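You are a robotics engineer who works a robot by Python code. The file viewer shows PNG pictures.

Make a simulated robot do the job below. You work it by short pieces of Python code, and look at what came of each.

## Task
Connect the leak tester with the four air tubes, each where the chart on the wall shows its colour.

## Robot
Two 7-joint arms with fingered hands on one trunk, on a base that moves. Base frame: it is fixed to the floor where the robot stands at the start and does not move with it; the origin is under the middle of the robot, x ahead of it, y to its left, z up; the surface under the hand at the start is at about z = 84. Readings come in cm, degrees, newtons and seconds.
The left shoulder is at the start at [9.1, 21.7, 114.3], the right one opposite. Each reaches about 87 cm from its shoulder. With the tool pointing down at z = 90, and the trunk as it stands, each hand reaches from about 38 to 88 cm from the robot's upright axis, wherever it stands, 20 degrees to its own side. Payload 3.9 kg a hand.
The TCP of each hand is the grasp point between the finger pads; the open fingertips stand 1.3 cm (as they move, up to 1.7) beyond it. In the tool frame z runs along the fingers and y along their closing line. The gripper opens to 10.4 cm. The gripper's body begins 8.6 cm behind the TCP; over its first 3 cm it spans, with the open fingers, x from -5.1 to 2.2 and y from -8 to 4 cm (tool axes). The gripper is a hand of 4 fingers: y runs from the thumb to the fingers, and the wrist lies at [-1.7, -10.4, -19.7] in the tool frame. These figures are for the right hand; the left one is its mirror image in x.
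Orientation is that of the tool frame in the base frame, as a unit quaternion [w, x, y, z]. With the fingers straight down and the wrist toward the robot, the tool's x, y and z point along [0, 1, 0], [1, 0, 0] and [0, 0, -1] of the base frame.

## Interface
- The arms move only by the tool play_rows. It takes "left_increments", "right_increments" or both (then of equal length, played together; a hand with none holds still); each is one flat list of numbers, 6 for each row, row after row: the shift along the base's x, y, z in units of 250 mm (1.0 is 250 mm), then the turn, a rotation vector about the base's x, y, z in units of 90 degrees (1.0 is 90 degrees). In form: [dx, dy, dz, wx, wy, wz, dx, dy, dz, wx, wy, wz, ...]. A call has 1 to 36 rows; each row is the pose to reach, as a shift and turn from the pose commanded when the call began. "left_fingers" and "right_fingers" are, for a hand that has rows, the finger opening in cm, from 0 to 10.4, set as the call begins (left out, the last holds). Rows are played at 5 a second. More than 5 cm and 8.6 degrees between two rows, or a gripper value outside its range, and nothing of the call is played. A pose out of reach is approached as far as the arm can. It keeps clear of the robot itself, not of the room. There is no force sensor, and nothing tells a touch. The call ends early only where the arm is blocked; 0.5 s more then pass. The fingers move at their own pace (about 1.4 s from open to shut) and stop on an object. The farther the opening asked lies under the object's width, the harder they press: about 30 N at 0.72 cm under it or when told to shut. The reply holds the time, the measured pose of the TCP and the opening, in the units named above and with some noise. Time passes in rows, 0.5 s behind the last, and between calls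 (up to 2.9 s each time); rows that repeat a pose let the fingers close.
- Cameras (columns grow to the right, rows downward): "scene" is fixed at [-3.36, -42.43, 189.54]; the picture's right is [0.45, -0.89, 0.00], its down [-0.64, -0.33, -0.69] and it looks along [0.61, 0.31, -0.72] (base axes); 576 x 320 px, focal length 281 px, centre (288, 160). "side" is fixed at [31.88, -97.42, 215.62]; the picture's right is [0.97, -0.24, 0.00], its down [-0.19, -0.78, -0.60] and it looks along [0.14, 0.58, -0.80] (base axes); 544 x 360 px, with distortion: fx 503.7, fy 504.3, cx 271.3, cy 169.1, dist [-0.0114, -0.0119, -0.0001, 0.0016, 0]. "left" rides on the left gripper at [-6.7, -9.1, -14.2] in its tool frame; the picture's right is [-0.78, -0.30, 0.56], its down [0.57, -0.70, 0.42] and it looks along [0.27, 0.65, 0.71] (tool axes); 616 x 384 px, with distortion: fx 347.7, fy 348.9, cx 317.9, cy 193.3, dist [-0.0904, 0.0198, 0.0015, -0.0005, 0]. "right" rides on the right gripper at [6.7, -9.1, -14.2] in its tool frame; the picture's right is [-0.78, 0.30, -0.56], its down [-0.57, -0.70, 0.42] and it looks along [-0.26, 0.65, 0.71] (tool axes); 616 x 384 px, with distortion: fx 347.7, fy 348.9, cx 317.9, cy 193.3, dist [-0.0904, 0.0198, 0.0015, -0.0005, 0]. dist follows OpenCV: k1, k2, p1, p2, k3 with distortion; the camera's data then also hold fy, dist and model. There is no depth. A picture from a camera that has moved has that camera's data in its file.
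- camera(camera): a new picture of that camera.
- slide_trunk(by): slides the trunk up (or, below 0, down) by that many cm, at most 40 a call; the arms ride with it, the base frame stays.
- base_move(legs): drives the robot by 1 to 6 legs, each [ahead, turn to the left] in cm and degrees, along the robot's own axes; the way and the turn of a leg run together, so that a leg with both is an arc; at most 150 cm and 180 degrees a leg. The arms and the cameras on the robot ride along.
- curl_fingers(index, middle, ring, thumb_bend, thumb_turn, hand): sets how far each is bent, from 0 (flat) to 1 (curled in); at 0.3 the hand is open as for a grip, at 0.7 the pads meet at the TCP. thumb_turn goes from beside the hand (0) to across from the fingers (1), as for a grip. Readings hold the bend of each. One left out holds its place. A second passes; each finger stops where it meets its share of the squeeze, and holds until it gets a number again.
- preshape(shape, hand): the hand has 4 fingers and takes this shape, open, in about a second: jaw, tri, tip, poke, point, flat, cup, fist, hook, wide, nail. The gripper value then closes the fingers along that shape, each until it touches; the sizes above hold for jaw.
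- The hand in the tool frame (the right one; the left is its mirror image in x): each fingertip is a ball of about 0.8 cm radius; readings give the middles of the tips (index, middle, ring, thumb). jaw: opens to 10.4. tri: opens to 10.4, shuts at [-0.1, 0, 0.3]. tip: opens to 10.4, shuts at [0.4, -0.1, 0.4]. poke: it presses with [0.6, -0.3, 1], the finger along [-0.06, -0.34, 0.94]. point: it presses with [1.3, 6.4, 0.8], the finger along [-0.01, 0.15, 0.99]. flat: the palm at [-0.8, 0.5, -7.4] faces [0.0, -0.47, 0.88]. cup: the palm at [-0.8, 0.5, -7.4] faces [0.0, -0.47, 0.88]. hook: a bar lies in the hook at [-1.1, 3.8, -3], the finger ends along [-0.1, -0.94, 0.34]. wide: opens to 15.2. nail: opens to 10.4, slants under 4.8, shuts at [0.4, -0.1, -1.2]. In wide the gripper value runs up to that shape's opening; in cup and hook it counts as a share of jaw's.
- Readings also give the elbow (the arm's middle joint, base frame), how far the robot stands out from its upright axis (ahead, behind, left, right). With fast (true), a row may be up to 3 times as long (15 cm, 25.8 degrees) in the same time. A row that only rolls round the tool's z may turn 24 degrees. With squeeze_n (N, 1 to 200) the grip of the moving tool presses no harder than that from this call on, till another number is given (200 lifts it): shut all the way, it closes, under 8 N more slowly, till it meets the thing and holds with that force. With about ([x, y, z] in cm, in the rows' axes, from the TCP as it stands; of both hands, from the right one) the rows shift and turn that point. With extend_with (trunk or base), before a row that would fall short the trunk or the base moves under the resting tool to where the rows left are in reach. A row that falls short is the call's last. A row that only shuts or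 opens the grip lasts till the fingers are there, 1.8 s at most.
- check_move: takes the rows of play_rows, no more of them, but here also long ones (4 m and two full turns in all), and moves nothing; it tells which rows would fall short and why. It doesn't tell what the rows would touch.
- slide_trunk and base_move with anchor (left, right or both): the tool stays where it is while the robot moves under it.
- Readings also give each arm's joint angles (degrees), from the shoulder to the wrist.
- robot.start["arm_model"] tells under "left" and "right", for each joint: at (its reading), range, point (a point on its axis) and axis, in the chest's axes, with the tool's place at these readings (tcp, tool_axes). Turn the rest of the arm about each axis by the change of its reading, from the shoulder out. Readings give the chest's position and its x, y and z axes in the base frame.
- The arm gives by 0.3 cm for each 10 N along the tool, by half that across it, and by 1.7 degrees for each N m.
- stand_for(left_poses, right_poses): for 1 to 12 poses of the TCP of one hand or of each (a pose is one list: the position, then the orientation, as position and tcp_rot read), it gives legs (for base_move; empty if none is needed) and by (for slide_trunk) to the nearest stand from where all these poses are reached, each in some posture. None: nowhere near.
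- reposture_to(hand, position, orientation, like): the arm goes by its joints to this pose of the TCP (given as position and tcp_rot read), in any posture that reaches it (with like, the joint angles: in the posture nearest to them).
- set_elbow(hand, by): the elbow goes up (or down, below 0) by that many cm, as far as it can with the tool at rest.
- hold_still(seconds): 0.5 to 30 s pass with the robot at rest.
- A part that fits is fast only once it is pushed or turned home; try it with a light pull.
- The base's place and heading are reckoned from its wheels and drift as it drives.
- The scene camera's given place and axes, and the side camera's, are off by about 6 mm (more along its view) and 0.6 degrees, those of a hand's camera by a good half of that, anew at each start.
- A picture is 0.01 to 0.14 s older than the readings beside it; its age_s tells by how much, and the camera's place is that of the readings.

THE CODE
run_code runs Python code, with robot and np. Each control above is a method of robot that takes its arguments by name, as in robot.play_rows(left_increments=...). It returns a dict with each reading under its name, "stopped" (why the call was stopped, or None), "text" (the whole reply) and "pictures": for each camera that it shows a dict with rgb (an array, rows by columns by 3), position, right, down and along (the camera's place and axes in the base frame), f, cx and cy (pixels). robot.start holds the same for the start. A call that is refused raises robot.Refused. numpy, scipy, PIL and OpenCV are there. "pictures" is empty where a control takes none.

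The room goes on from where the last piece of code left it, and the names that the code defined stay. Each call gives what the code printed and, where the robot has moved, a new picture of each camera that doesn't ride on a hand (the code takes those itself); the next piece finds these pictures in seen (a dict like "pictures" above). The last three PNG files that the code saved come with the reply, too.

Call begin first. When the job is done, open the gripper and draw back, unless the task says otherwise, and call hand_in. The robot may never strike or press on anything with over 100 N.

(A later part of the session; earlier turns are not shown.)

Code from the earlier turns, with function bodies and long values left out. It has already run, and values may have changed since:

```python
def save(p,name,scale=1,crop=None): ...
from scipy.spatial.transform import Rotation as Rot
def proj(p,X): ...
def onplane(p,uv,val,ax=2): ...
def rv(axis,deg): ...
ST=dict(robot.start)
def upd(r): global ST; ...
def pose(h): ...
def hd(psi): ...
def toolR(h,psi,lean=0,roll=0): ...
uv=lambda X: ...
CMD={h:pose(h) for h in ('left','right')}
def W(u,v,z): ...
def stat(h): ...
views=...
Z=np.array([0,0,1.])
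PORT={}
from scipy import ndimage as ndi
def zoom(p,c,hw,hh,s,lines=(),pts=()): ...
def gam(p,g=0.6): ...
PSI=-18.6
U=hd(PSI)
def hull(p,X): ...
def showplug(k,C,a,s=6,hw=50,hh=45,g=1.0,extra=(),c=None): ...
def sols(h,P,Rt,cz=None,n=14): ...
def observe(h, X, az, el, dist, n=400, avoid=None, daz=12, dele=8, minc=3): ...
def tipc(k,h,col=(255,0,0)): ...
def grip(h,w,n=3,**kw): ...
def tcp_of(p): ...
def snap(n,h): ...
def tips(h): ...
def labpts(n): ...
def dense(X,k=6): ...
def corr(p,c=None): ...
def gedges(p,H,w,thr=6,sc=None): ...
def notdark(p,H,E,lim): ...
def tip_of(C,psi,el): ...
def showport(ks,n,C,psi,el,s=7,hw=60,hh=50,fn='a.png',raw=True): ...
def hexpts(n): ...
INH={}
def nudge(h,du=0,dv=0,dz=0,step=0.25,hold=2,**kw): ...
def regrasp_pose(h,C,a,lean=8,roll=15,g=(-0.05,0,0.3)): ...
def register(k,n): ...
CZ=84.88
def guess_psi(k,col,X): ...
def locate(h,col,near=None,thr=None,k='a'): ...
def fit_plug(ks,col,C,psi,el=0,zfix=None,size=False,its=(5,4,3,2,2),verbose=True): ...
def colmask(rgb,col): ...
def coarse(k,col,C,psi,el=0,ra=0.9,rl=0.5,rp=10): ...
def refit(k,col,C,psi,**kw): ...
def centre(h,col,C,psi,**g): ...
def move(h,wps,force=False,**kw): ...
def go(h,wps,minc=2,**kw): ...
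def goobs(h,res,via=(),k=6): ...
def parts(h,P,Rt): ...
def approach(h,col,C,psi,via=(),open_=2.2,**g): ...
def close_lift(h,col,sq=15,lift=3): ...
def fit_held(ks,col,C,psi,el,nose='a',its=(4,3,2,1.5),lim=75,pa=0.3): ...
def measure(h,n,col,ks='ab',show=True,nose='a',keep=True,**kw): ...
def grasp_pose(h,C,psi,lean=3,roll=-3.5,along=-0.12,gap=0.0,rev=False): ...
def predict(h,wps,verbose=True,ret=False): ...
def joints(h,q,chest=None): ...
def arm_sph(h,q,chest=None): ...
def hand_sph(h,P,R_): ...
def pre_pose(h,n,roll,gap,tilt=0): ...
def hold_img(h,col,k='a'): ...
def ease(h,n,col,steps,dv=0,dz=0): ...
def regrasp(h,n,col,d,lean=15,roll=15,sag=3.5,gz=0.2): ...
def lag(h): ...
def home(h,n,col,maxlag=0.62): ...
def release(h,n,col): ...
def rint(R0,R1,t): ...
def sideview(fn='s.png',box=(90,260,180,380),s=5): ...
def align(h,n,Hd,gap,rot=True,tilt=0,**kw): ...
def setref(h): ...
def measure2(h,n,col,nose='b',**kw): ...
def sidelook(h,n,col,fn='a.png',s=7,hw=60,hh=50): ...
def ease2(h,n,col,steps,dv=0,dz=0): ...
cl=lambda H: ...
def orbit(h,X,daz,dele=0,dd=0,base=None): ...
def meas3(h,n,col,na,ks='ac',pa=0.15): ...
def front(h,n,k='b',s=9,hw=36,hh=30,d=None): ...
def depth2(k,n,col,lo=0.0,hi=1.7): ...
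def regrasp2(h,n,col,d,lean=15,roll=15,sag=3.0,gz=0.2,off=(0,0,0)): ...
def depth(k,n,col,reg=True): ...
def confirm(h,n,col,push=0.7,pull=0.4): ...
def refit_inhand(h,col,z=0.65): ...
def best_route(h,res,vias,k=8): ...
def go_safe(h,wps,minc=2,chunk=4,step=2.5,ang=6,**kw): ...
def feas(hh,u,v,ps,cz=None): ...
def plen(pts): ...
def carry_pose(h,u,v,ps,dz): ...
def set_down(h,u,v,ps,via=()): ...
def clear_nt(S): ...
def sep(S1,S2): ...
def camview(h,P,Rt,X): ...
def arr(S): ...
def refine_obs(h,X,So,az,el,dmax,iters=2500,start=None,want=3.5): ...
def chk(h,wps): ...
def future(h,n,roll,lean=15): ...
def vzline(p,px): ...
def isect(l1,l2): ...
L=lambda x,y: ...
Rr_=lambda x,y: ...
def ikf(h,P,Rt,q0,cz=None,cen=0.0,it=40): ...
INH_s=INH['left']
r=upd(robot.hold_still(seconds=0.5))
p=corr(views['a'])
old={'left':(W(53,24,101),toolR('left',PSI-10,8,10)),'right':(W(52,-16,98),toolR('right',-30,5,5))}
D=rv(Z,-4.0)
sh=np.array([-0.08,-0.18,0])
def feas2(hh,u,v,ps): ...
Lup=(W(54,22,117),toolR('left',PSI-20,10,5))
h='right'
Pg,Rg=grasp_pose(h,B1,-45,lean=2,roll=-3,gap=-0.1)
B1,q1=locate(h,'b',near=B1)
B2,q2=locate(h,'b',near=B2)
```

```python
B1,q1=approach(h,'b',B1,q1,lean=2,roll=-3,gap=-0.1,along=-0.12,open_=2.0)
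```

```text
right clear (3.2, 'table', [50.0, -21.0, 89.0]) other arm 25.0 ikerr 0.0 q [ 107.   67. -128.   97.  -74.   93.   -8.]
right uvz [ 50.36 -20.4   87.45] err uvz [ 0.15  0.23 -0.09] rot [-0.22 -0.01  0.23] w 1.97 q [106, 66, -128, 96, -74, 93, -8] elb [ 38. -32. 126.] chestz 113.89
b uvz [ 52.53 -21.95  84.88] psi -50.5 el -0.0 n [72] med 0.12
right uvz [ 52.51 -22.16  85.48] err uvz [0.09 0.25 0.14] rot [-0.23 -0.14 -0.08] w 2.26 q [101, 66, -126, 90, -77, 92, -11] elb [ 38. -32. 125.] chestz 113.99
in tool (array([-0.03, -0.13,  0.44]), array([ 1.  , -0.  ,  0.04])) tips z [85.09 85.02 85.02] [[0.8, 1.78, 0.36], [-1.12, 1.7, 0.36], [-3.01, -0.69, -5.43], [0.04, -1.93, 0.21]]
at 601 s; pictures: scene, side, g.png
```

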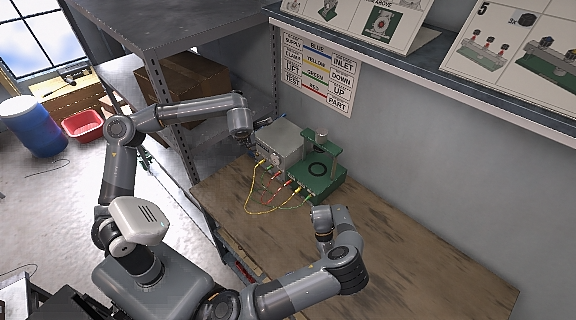

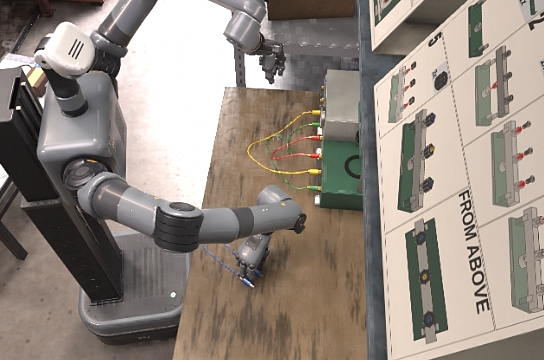

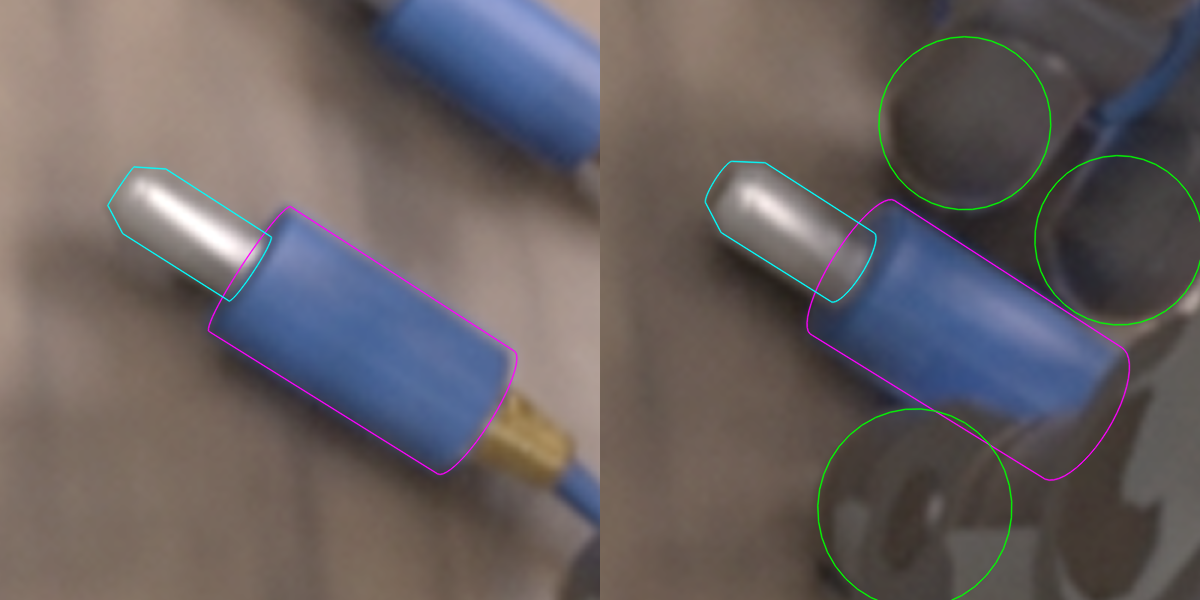

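```python
INH[h]=(np.array([-0.08,-0.1,0.62]),INH[h][1])
nudge(h,0,0,-0.05);close_lift(h,'b',sq=10,lift=2.0)
```

```text
right uvz [ 52.48 -22.13  85.4 ] err uvz [0.05 0.28 0.11] rot [-0.13 -0.27 -0.23] w 1.94 q [101, 66, -126, 91, -77, 92, -11] elb [ 38. -32. 124.] chestz 113.99
right uvz [ 52.47 -22.09  85.36] err uvz [0.04 0.32 0.07] rot [-0.22 -0.02 -0.13] w 0.88 q [101, 66, -126, 90, -77, 92, -11] elb [ 38. -32. 125.] chestz 113.99
[[0.84, 1.19, 0.43], [-1.09, 1.26, 0.23], [-2.97, -0.51, -6.39], [-0.06, -1.32, 0.28]] [0.67, 0.67, 1.0, 0.67, 1.0]
right uvz [ 52.45 -22.27  85.71] err uvz [ 0.03  0.13 -0.08] rot [-0.22 -0.03 -0.23] w 0.85 q [102, 66, -126, 91, -77, 93, -12] elb [ 38. -32. 125.] chestz 113.99
[[0.84, 1.19, 0.43], [-1.09, 1.26, 0.23], [-2.97, -0.51, -6.39], [-0.06, -1.32, 0.28]]
right uvz [ 52.45 -22.21  87.23] err uvz [ 0.03  0.19 -0.06] rot [-0.22 -0.03 -0.23] w 0.85 q [103, 68, -125, 92, -77, 94, -12] elb [ 38. -33. 125.] chestz 113.99
[[0.84, 1.19, 0.43], [-1.09, 1.26, 0.23], [-2.97, -0.51, -6.39], [-0.06, -1.32, 0.28]]
at 606 s; pictures: scene, side, h.png
```

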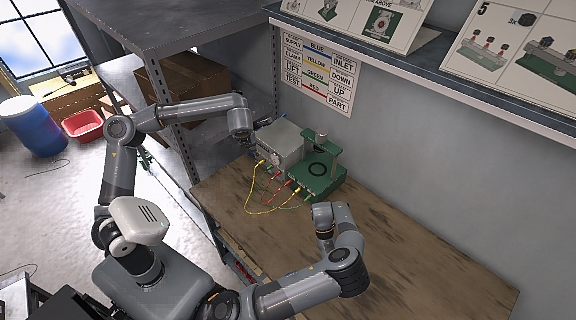

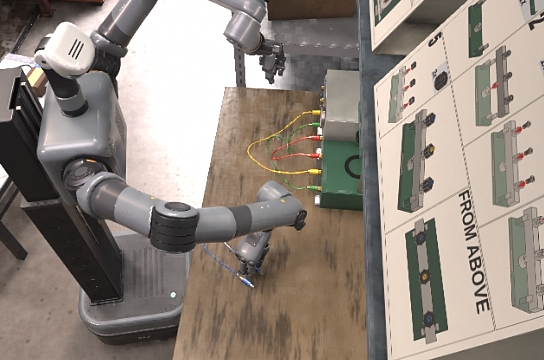

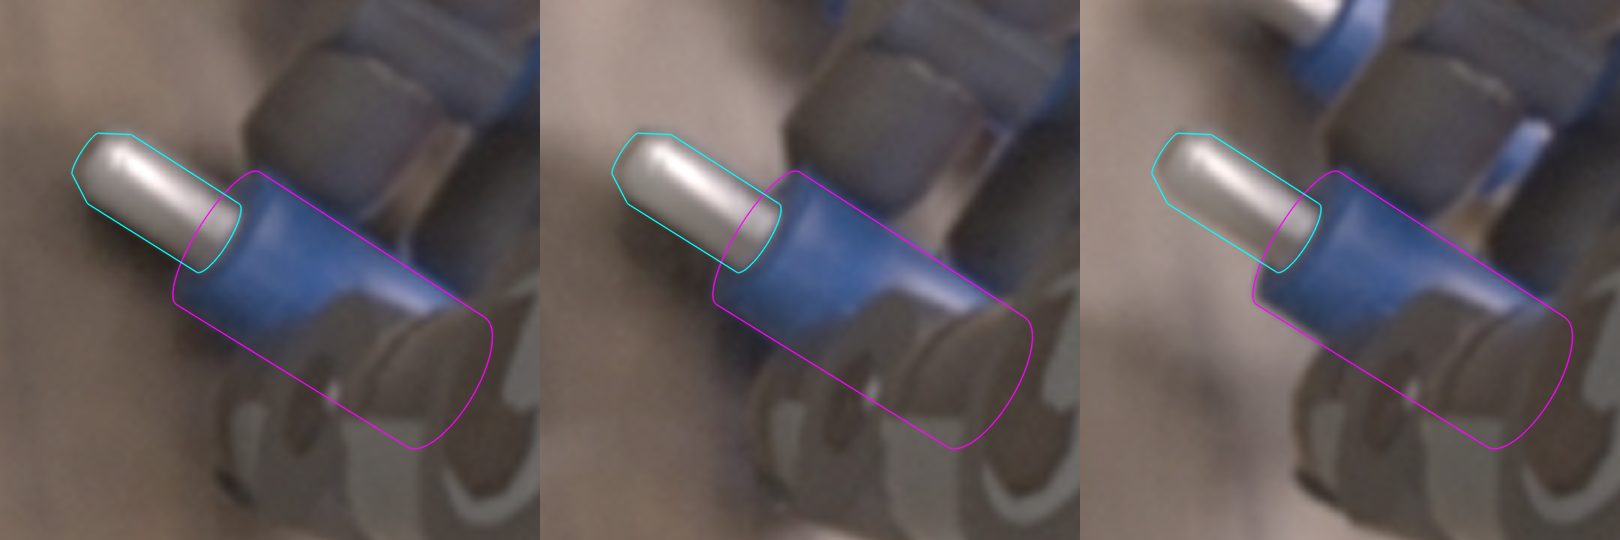

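```python
wp=[carry_pose(h,57,-18,-25,2.2),carry_pose(h,58,-10,15,2.2),carry_pose(h,54,-2,50,2.5),carry_pose(h,49,4,60,3)]
go(h,wp,step=1.4,ang=4.5,hold=1)
save(hold_img(h,'b'),'h.png');save(views['a']['rgb'],'a.png');print(ST['right_fingertips']);sideview(box=(80,330,170,380),s=4)
```

```text
right clear (3.2, 'table', [54.0, -21.0, 89.0]) other arm 12.1 ikerr 0.0 q [ 115.   48. -115.  117. -114.   68.  -56.]
right uvz [49.18  4.26 88.24] err uvz [ 0.08  0.16 -0.1 ] rot [-0.02  0.01 -0.15] w 0.99 q [114, 48, -114, 116, -114, 69, -56] elb [ 39. -22. 130.] chestz 113.97
[[0.79, 1.15, 0.38], [-1.12, 1.17, 0.31], [-2.98, -0.39, -6.44], [-0.06, -1.32, 0.28]]
at 613 s; pictures: scene, side, h.png, a.png, s.png
```

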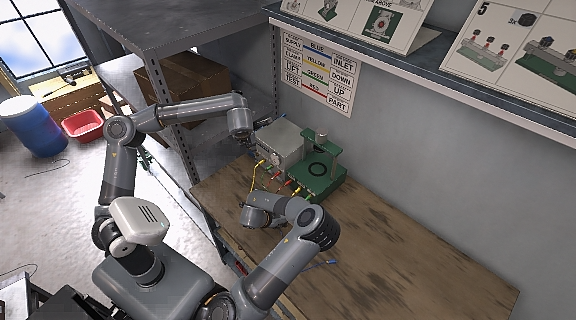

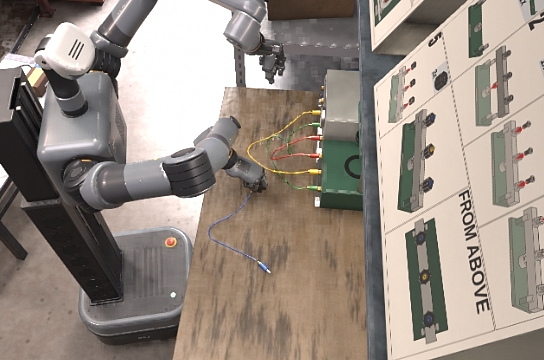

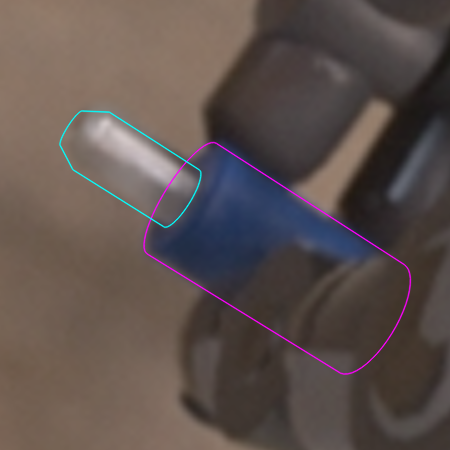

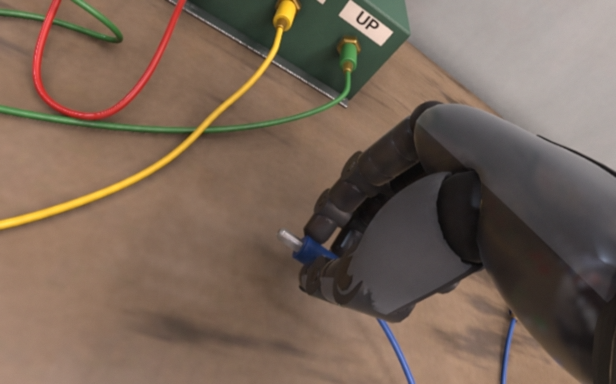

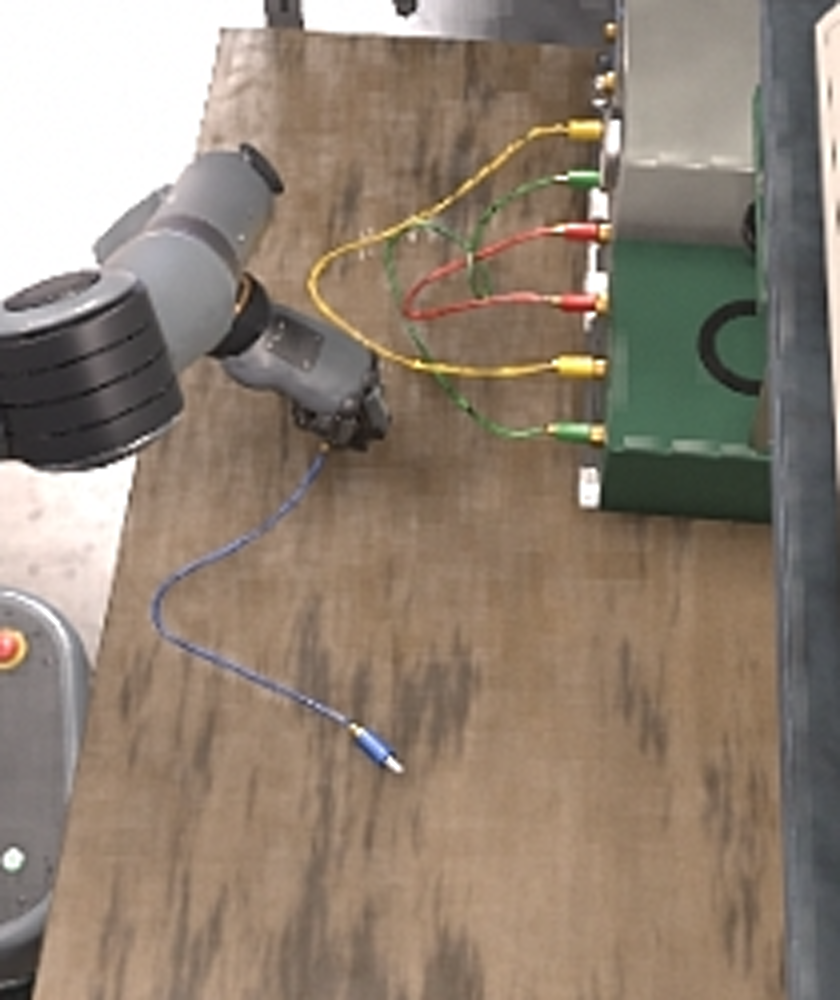

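```python
wp=[carry_pose(h,45,12,62,3.5),carry_pose(h,43,21,62,3.5)]
go(h,wp,step=1.4,ang=4.5,hold=1)
save(hold_img(h,'b'),'h.png');save(views['a']['rgb'],'a.png');print(ST['right_fingertips']);sideview(box=(80,330,170,380),s=4)
predict(h,[carry_pose(h,42,30,55,2),carry_pose(h,42,30,55,0.2)])
```

```text
right clear (3.2, 'table', [48.0, 7.0, 89.0]) other arm 9.0 ikerr 0.0 q [ 114.   18. -102.   93. -104.   78.  -56.]
right uvz [43.1  21.47 88.74] err uvz [ 0.    0.36 -0.1 ] rot [ 0.03 -0.25 -0.3 ] w 0.99 q [114, 18, -102, 92, -105, 78, -55] elb [ 38.  -7. 127.] chestz 113.96
[[0.79, 1.15, 0.38], [-1.12, 1.17, 0.31], [-2.98, -0.39, -6.44], [-0.06, -1.32, 0.28]]
right clear (3.2, 'table', [43.0, 23.0, 89.0]) other arm 8.2 ikerr 0.0 q [ 109.   -2. -101.   64. -102.   82.  -58.]
at 617 s; pictures: scene, side, h.png, a.png, s.png
```

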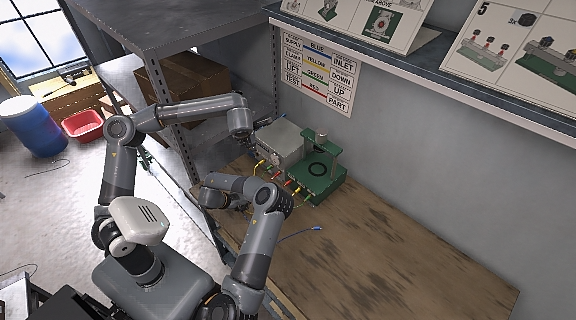

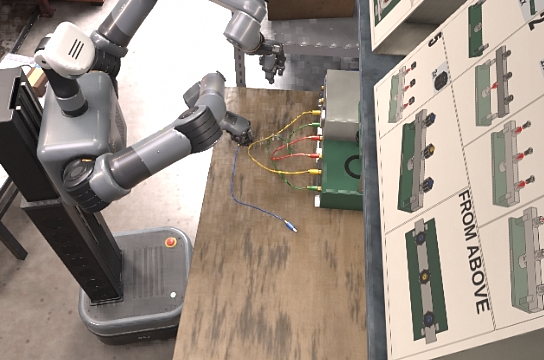

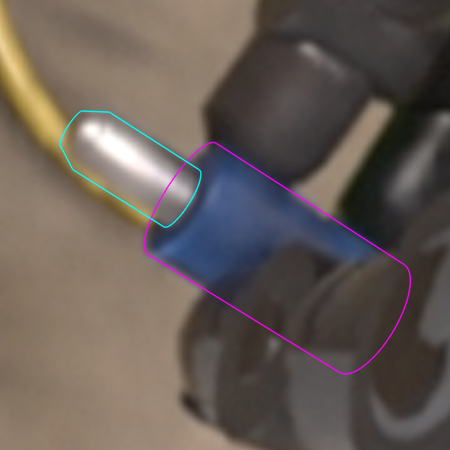

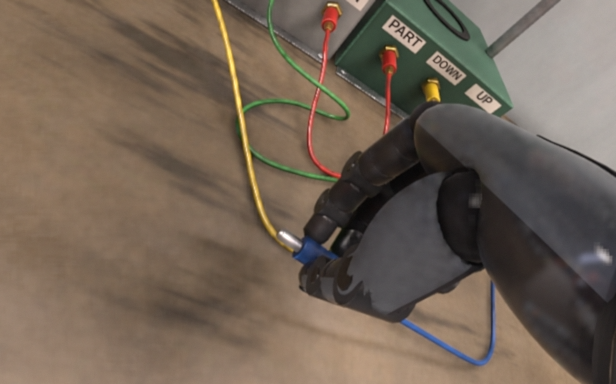

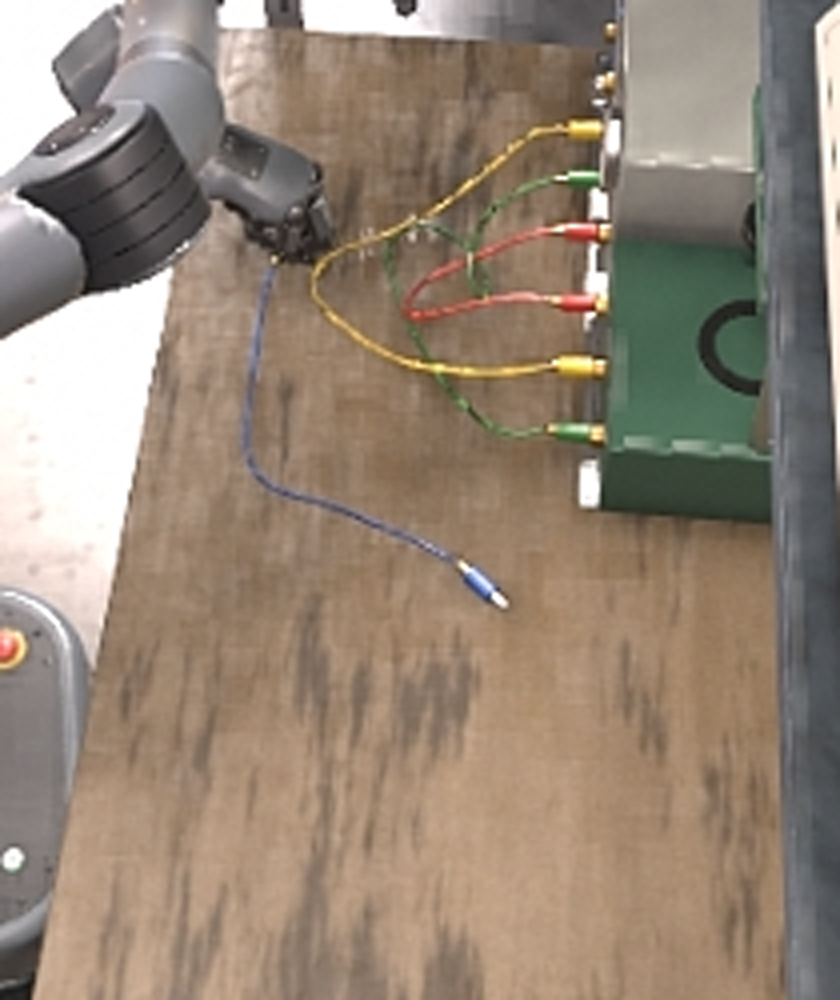

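```python
def side_b2(near):
    r=robot.camera(camera='side');p=r['pictures']['side'];f=p['rgb'].astype(np.float32);S=ndi.gaussian_filter(f[...,2]-f[...,0],1.2)
    c=proj(p,near);yy,xx=np.mgrid[:S.shape[0],:S.shape[1]];S[np.hypot(xx-c[0],yy-c[1])>35]=-999
    y,x=np.unravel_index(S.argmax(),S.shape);X=onplane(p,(x,y),CZ);print('b2',uv(X));return X
B2=side_b2(W(61,-6,CZ))
for vv,uu,dz in ((24,41,6),(26.5,40.5,6),(29,40.5,6)):
    go(h,[carry_pose(h,uu,vv,60,dz)],step=0.9,hold=1);B2=side_b2(B2)
    if uv(B2)[0]>63 or uv(B2)[1]>-1.5: break
save(hold_img(h,'b'),'h.png');sideview(box=(80,330,170,380),s=4)
```

```text
b2 [60.08 -5.87 84.88]
right clear (4.8, 'table', [42.0, 23.0, 91.0]) other arm 7.7 ikerr 0.0 q [ 116.   14.  -98.   88. -101.   83.  -56.]
right uvz [41.16 24.47 91.5 ] err uvz [0.05 0.36 0.16] rot [-0.26  0.08 -0.16] w 0.83 q [116, 13, -98, 87, -100, 83, -57] elb [ 37.  -4. 127.] chestz 113.96
b2 [58.17 -4.3  84.88]
right clear (6.0, 'table', [41.0, 27.0, 92.0]) other arm 7.4 ikerr 0.0 q [ 115.   10.  -97.   82. -100.   83.  -58.]
right uvz [40.58 26.81 91.16] err uvz [-0.03  0.21 -0.18] rot [ 0.09 -0.39 -0.15] w 0.84 q [116, 9, -97, 81, -100, 84, -58] elb [ 36.  -2. 126.] chestz 113.96
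b2 [56.56 -3.03 84.88]
right clear (6.0, 'table', [41.0, 29.0, 92.0]) other arm 7.1 ikerr 0.0 q [ 115.    5.  -97.   75. -100.   84.  -61.]
right uvz [40.68 29.26 91.23] err uvz [ 0.08  0.16 -0.11] rot [ 0.09 -0.39 -0.15] w 0.84 q [115, 5, -97, 74, -100, 84, -60] elb [ 35.  -1. 125.] chestz 113.96
b2 [55.52 -1.35 84.88]
at 622 s; pictures: scene, side, h.png, s.png
```

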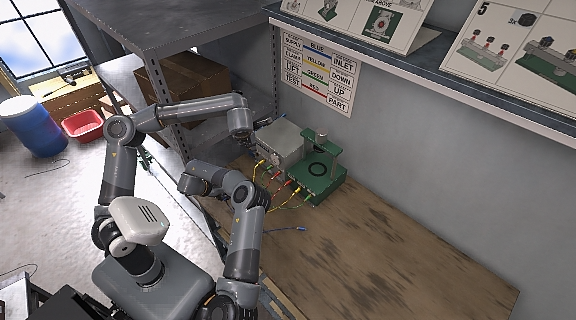

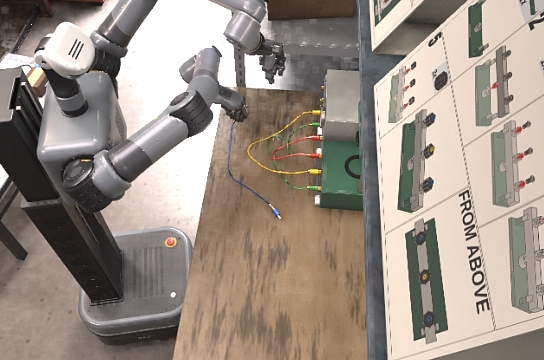

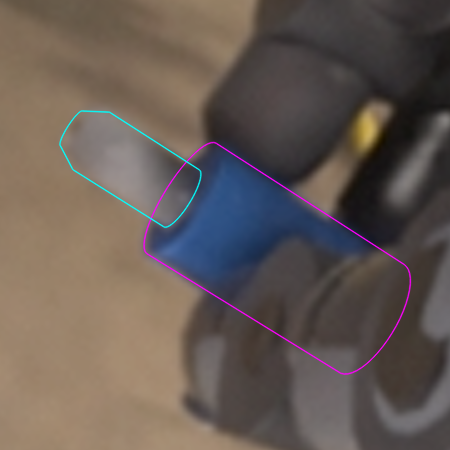

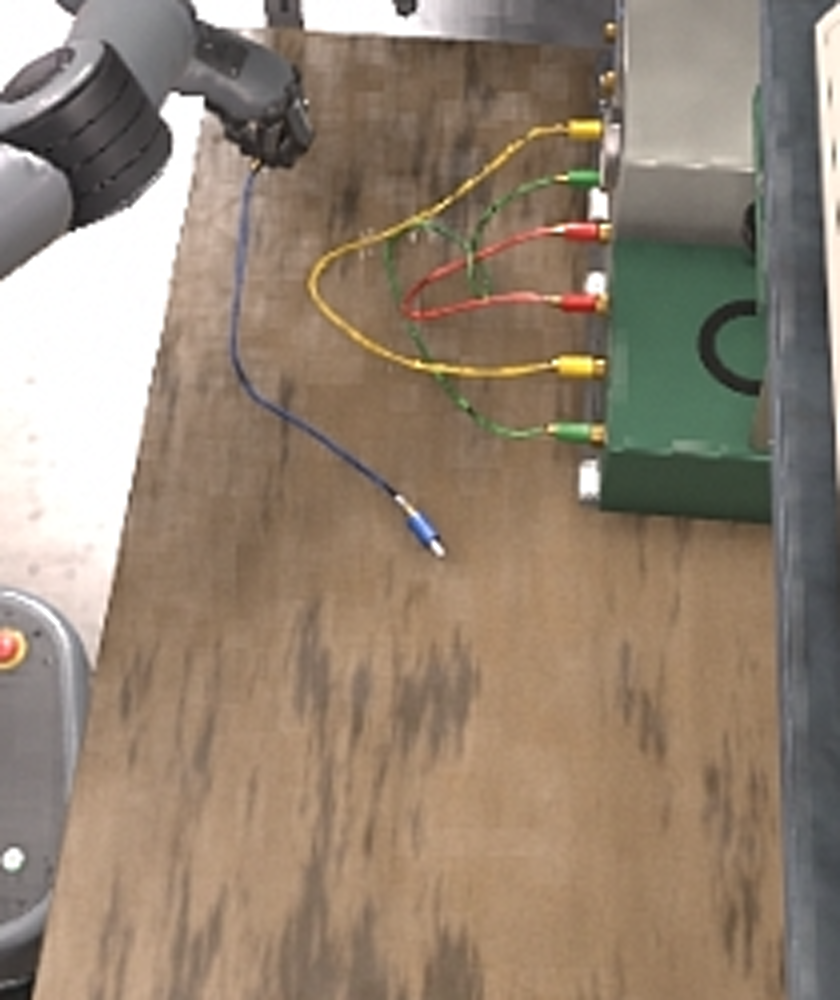

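```python
go(h,[carry_pose(h,39.5,31,62,6.5)],step=0.9,hold=1);B2=side_b2(B2)
print([feas2('left',uv(B2)[0]+0.8,uv(B2)[1]-0.3,ps) for ps in (-60,-72,-85)])
set_down(h,42.5,30,55,via=[carry_pose(h,42,30.5,57,3.5)])
B1,q1=locate(h,'b',near=W(42.5,30,CZ));save(showplug('a',B1,hd(q1),6,50,50,0.9),'g.png');save(views['a']['rgb'],'a.png');sideview(box=(80,330,170,380),s=4)
```

```text
right clear (6.5, 'table', [40.0, 31.0, 92.0]) other arm 7.2 ikerr 0.0 q [116.   2. -95.  71. -99.  84. -63.]
right uvz [39.64 31.22 91.81] err uvz [ 0.04  0.11 -0.03] rot [-0.05 -0.17 -0.4 ] w 0.87 q [116, 1, -96, 70, -100, 84, -63] elb [ 34.   0. 125.] chestz 113.96
b2 [54.15  0.34 84.88]
[(29, 10.9), (34, 10.9), (39, 10.9)]
right clear (3.2, 'table', [43.0, 30.0, 89.0]) other arm 7.5 ikerr 0.0 q [ 110.   -1. -100.   65. -101.   83.  -60.]
right uvz [42.6  30.32 86.95] err uvz [-0.01  0.23  0.11] rot [ 0.06 -0.18 -0.13] w 0.87 q [110, -2, -100, 64, -101, 83, -60] elb [ 34.   1. 121.] chestz 113.96
right uvz [42.71 30.36 85.44] err uvz [ 0.1   0.27 -0.1 ] rot [-0.03 -0.27  0.02] w 0.88 q [103, -2, -93, 64, -111, 88, -61] elb [ 36.   0. 118.] chestz 113.69
right uvz [42.7  30.35 85.41] err uvz [ 0.09  0.26 -0.13] rot [-0.03 -0.27  0.02] w 2.11 q [103, -2, -93, 64, -111, 88, -61] elb [ 36.   0. 118.] chestz 113.71
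[[0.81, 1.81, 0.4], [-1.06, 1.92, 0.43], [-3.03, -0.73, -5.49], [-0.01, -2.0, 0.24]] [0.61, 0.62, 0.95, 0.62, 1.0]
right uvz [41.63 26.92 90.26] err uvz [ 0.    0.19 -0.08] rot [ 0.13 -0.26  0.13] w 2.12 q [107, 8, -91, 77, -108, 92, -58] elb [ 38.  -3. 122.] chestz 113.71
a b [229.63 257.89] 956 [42.54 30.16 84.88]
b uvz [42.57 30.18 84.88] psi 55.7 el -0.0 n [67] med 0.17
at 629 s; pictures: scene, side, g.png, a.png, s.png
```

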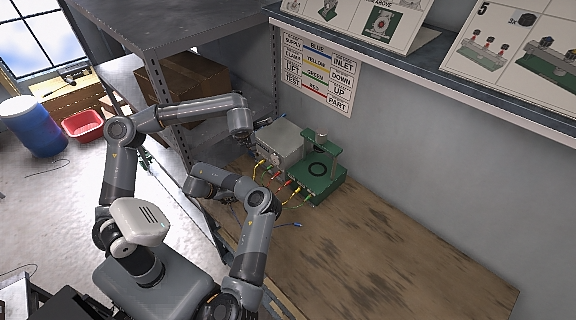

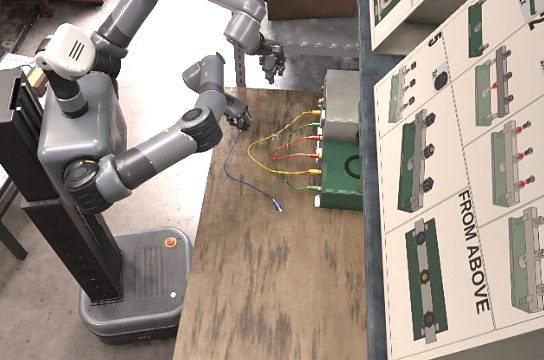

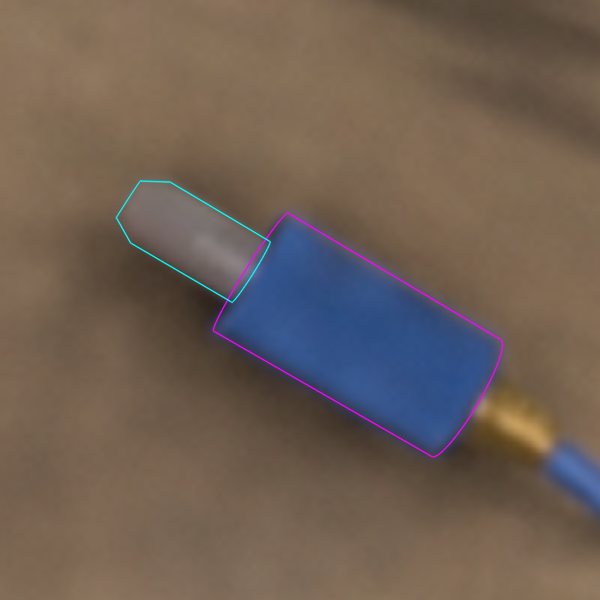

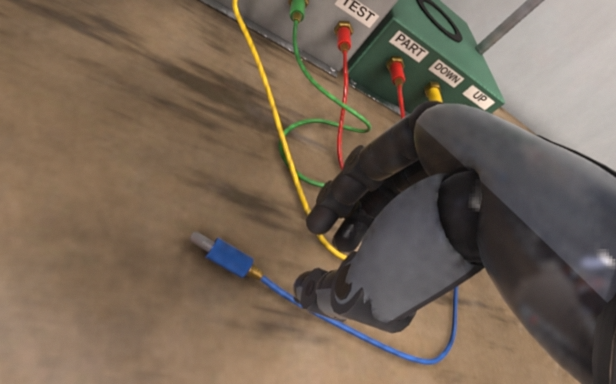

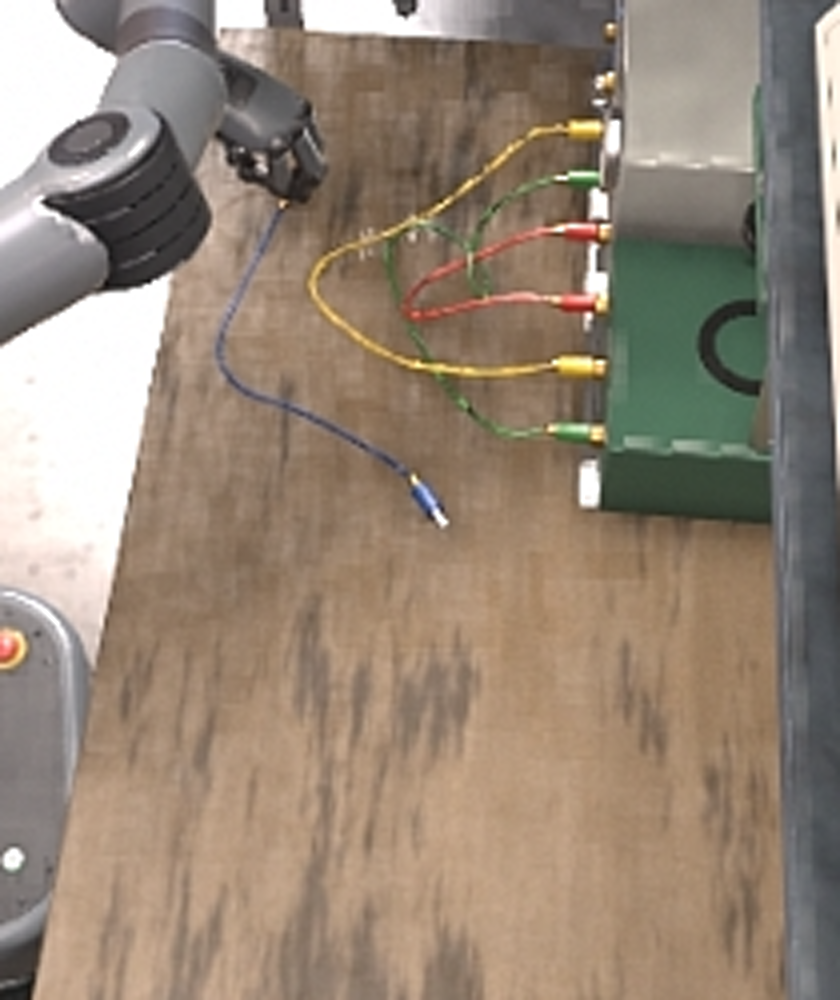

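```python
go('right',[(W(44,15,94),toolR('right',55,2,-3)),(W(52,-8,96),toolR('right',45,4,0)),(W(60,-32,101),toolR('right',30,8,10))])
B2=side_b2(W(56,0,CZ));h='left'
Pg,Rg=grasp_pose(h,B2,-70,lean=2,roll=-3,gap=-0.1)
go(h,[(W(53,12,103),toolR(h,-55,4,0)),(Pg+Z*6-hd(-70)*3.5,Rg)],fingers=2.2,hold=2)
B2,q2=locate(h,'b',near=B2);save(showplug('a',B2,hd(q2),6,50,50,0.9),'g.png');save(views['a']['rgb'],'a.png')
Pg,Rg=grasp_pose(h,B2,q2,lean=2,roll=-3,gap=-0.1);parts(h,Pg,Rg)
```

```text
right clear (5.8, 'table', [42.0, 24.0, 92.0]) other arm 7.0 ikerr 0.0 q [ 103.  112. -103.  102.  -96.   71. -110.]
right uvz [ 59.95 -31.8  100.95] err uvz [-0.05  0.2  -0.05] rot [-0.03 -0.36  0.05] w 2.12 q [97, 112, -97, 103, -96, 70, -109] elb [ 21. -45. 125.] chestz 114.03
b2 [55.62  1.19 84.88]
left clear (6.0, 'table', [54.0, 4.0, 92.0]) other arm 18.1 ikerr 0.0 q [ 115.   22. -105.   86. -101.   75.  -65.]
left uvz [53.43  4.1  91.29] err uvz [-0.14  0.21 -0.05] rot [ 0.04 -0.1   0.1 ] w 2.2 q [114, 22, -104, 86, -102, 75, -64] elb [ 30.  26. 127.] chestz 114.12
a b [117.59 117.95] 94 [83.57 82.38 84.88]
a b [439.81 252.55] 922 [56.77  0.11 84.88]
b uvz [56.78  0.11 84.88] psi -73.7 el 0.0 n [66] med 0.1
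q [ 107.   10. -106.   70. -105.   70.  -69.] e 0.00 arm (10.9, 'table', [49.0, -3.0, 100.0]) upper hand (6.0, 'table', [57.0, 4.0, 92.0])
at 637 s; pictures: scene, side, g.png, a.png
```

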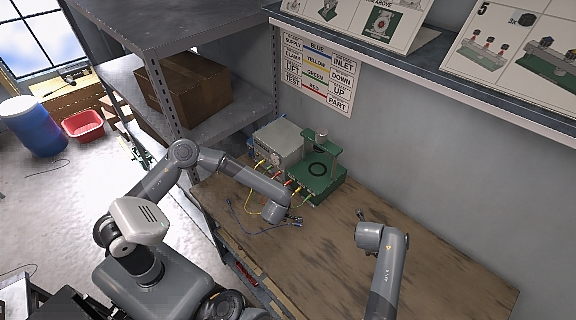

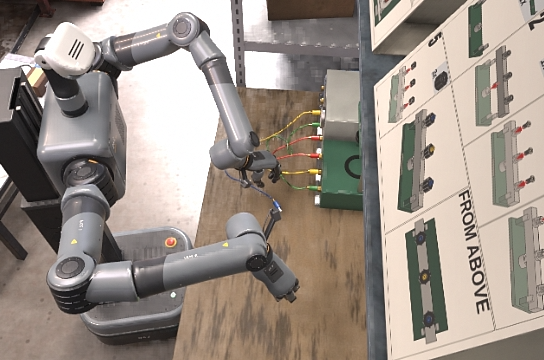

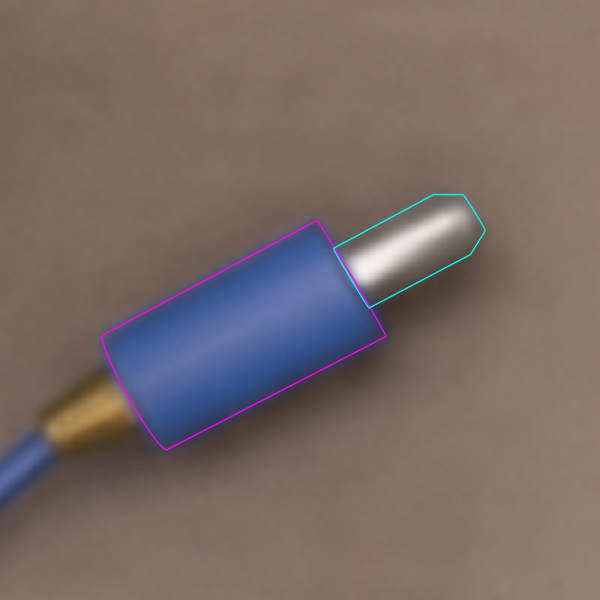

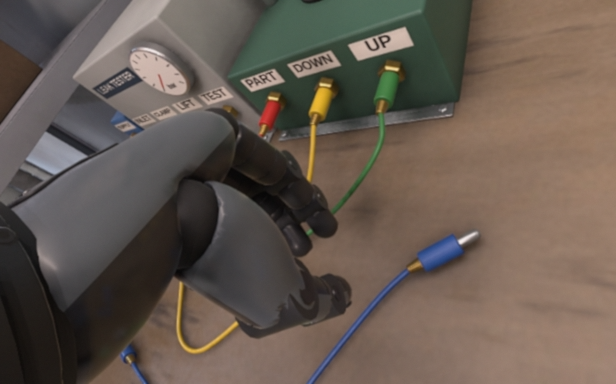

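```python
B2,q2=approach(h,'b',B2,q2,lean=2,roll=-3,gap=-0.1,along=-0.08,open_=2.2)
```

```text
left clear (3.2, 'table', [55.0, 2.0, 89.0]) other arm 17.9 ikerr 0.0 q [ 110.   17. -105.   79. -105.   71.  -67.]
left uvz [55.15  2.67 87.57] err uvz [-0.14  0.28  0.03] rot [0.08 0.05 0.13] w 2.2 q [110, 17, -106, 80, -105, 71, -67] elb [ 32.  24. 125.] chestz 114.12
b uvz [56.65  0.13 84.88] psi -73.5 el -0.0 n [73] med 0.17
left uvz [56.74  0.05 85.45] err uvz [-0.2   0.26  0.11] rot [ 0.08  0.05 -0.13] w 2.2 q [108, 10, -105, 71, -105, 70, -69] elb [ 32.  21. 122.] chestz 114.12
in tool (array([ 0.16, -0.14,  0.6 ]), array([-1.  ,  0.  ,  0.04])) tips z [85.27 85.21 85.13] [[-0.83, 1.91, 0.36], [1.04, 1.97, 0.35], [2.96, -0.72, -5.37], [-0.02, -1.99, 0.26]]
at 641 s; pictures: scene, side, g.png
```

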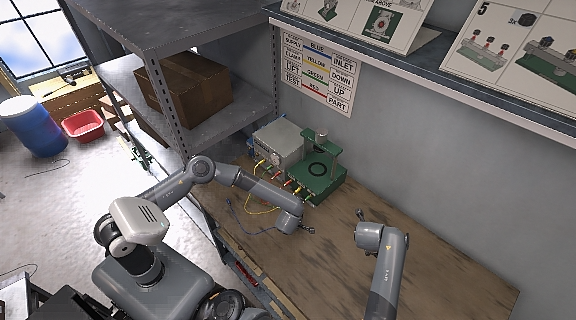

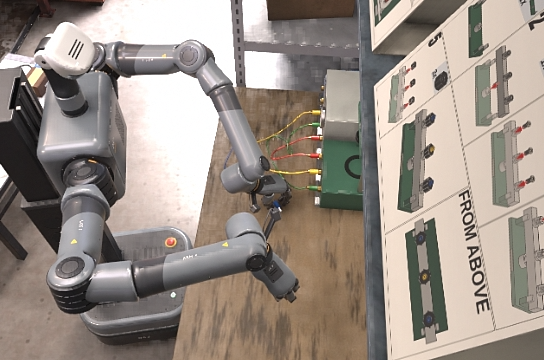

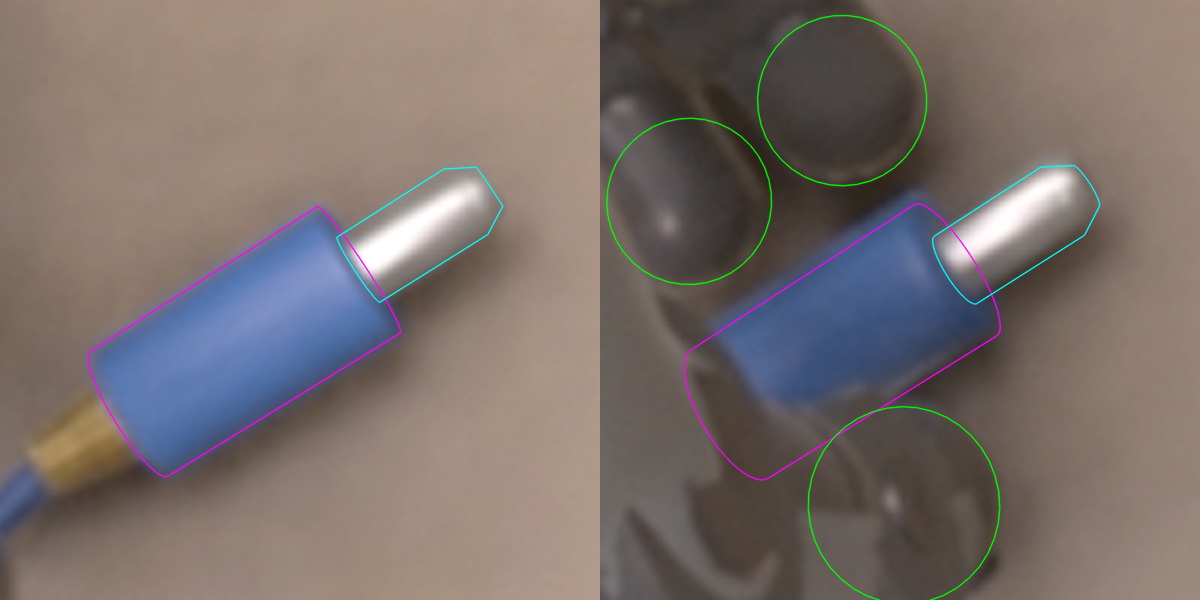

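```python
INH[h]=(np.array([0.14,-0.05,0.64]),INH[h][1])
nudge(h,0,0,-0.08);close_lift(h,'b',sq=10,lift=2.5)
```

```text
left uvz [56.73  0.03 85.43] err uvz [-0.2   0.24  0.17] rot [-0.07 -0.02 -0.13] w 2.21 q [108, 10, -105, 71, -105, 70, -69] elb [ 32.  21. 122.] chestz 114.13
left uvz [56.73  0.01 85.41] err uvz [-0.21  0.23  0.15] rot [ 0.04 -0.06 -0.13] w 0.81 q [108, 10, -105, 71, -105, 70, -69] elb [ 32.  21. 122.] chestz 114.12
[[-0.85, 1.0, 0.41], [1.14, 0.97, 0.46], [2.92, -0.54, -6.35], [0.01, -1.38, 0.19]] [0.68, 0.68, 1.0, 0.65, 1.0]
left uvz [56.76  0.17 85.83] err uvz [-0.18  0.39  0.07] rot [ 0.04 -0.06 -0.13] w 0.81 q [108, 10, -105, 71, -105, 71, -69] elb [ 32.  21. 123.] chestz 114.12
[[-0.85, 1.0, 0.41], [1.14, 0.97, 0.46], [2.92, -0.54, -6.35], [0.01, -1.38, 0.19]]
left uvz [56.82 -0.01 87.76] err uvz [-0.12  0.21  0.  ] rot [ 0.04 -0.06 -0.13] w 0.81 q [110, 12, -104, 72, -104, 72, -70] elb [ 32.  22. 123.] chestz 114.12
[[-0.85, 1.0, 0.41], [1.14, 0.97, 0.46], [2.92, -0.54, -6.35], [0.01, -1.38, 0.19]]
at 647 s; pictures: scene, side, h.png
```

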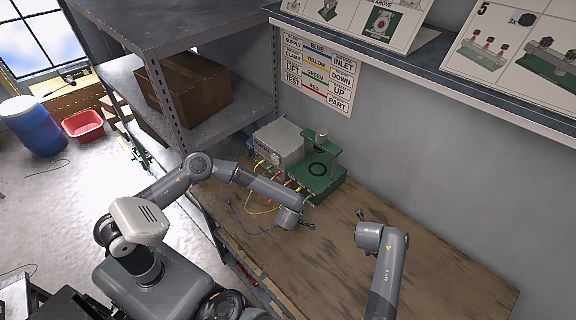

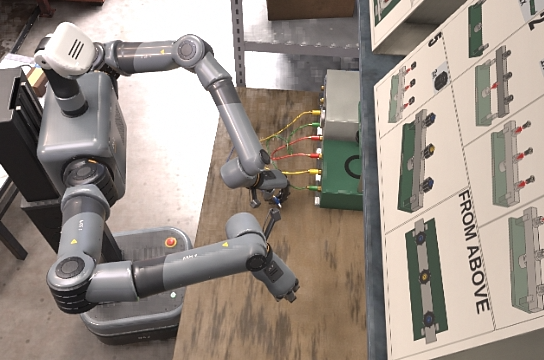

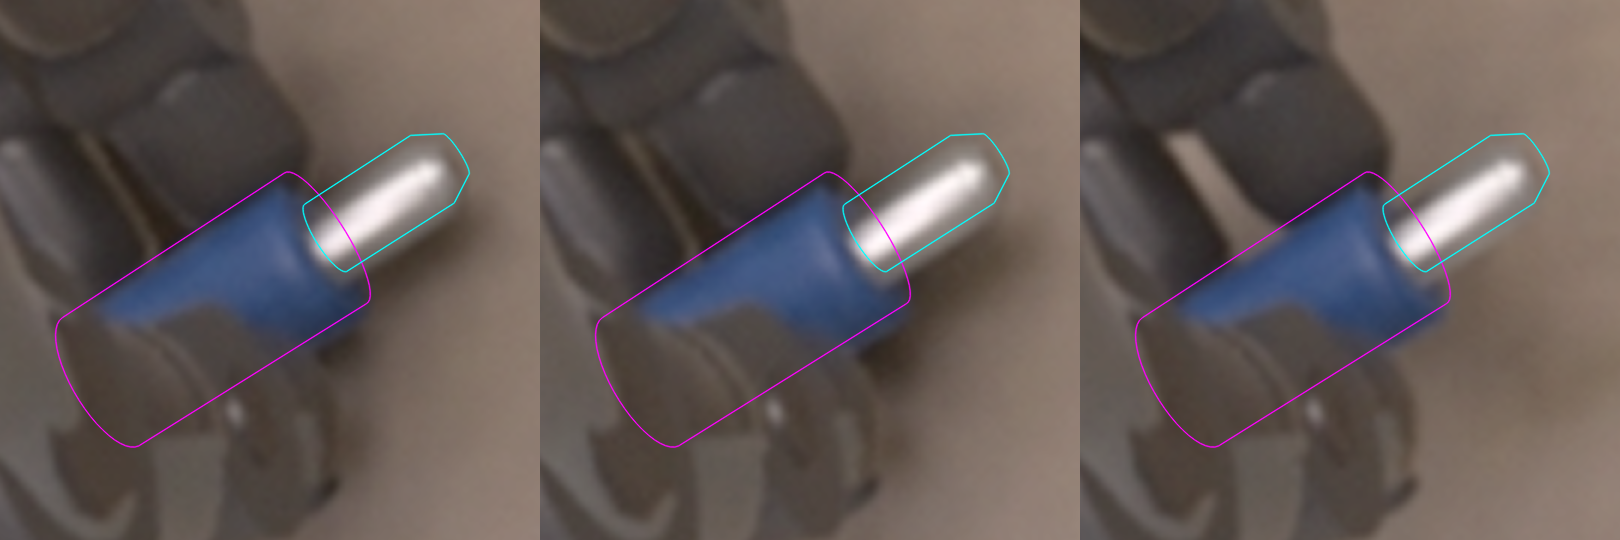

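```python
ih=refit_inhand(h,'b',0.68)
if np.linalg.norm(ih[0]-INH[h][0])<0.5 and ih[1]@INH[h][1]>0.98: INH[h]=ih
n='INLET';Pp,Rp=pre_pose(h,n,9,3.8,3);parts(h,Pp+U*4.6,Rp)
R0=CMD[h][1]
wp=[(W(56,2,93),rint(R0,Rp,0.1)),(W(56,12,96),rint(R0,Rp,0.5)),(W(57,24,96),rint(R0,Rp,0.9)),(W(59,33,95),Rp)]
predict(h,wp+[(W(61,40,93),Rp),(Pp,Rp)])
go_safe(h,wp,minc=2.3,chunk=10,step=1.4,ang=4)
save(hold_img(h,'b'),'h.png');save(views['a']['rgb'],'a.png');print(ST['left_fingertips']);sideview(box=(70,240,180,380))
```

```text
b uvz [56.55  0.22 87.17] psi -73.9 el -0.0 n [41] med 0.13
(array([ 0.26, -0.13,  0.67]), array([-1.  , -0.01,  0.04]))
q [  92.   34. -108.   31.  -86.   75.  -85.] e 0.00 arm (2.4, 'tester', [64.0, 37.0, 106.0]) upper hand (1.1, 'tester', [66.0, 37.0, 98.0])
left clear (3.5, 'tester', [68.0, 35.0, 106.0]) other arm 15.0 ikerr 0.0 q [  96.   47. -109.   54.  -90.   74.  -74.]
left arm (16.0, 'post', [30.0, 28.0, 128.0]) elb [ 30.  28. 128.]
left arm (10.4, 'rackfront', [27.0, 36.0, 128.0]) elb [ 27.  36. 128.]
left arm (6.8, 'rackfront', [35.0, 38.0, 125.0]) elb [ 26.  40. 126.]
left uvz [59.01 33.31 95.03] err uvz [0.01 0.31 0.03] rot [0.39 0.06 0.13] w 0.77 q [105, 49, -108, 71, -89, 82, -63] elb [ 26.  40. 126.] chestz 113.93
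[[-0.85, 1.0, 0.41], [1.14, 0.97, 0.46], [3.07, -0.37, -6.4], [0.01, -1.43, 0.27]]
at 654 s; pictures: scene, side, h.png, a.png, s.png
```

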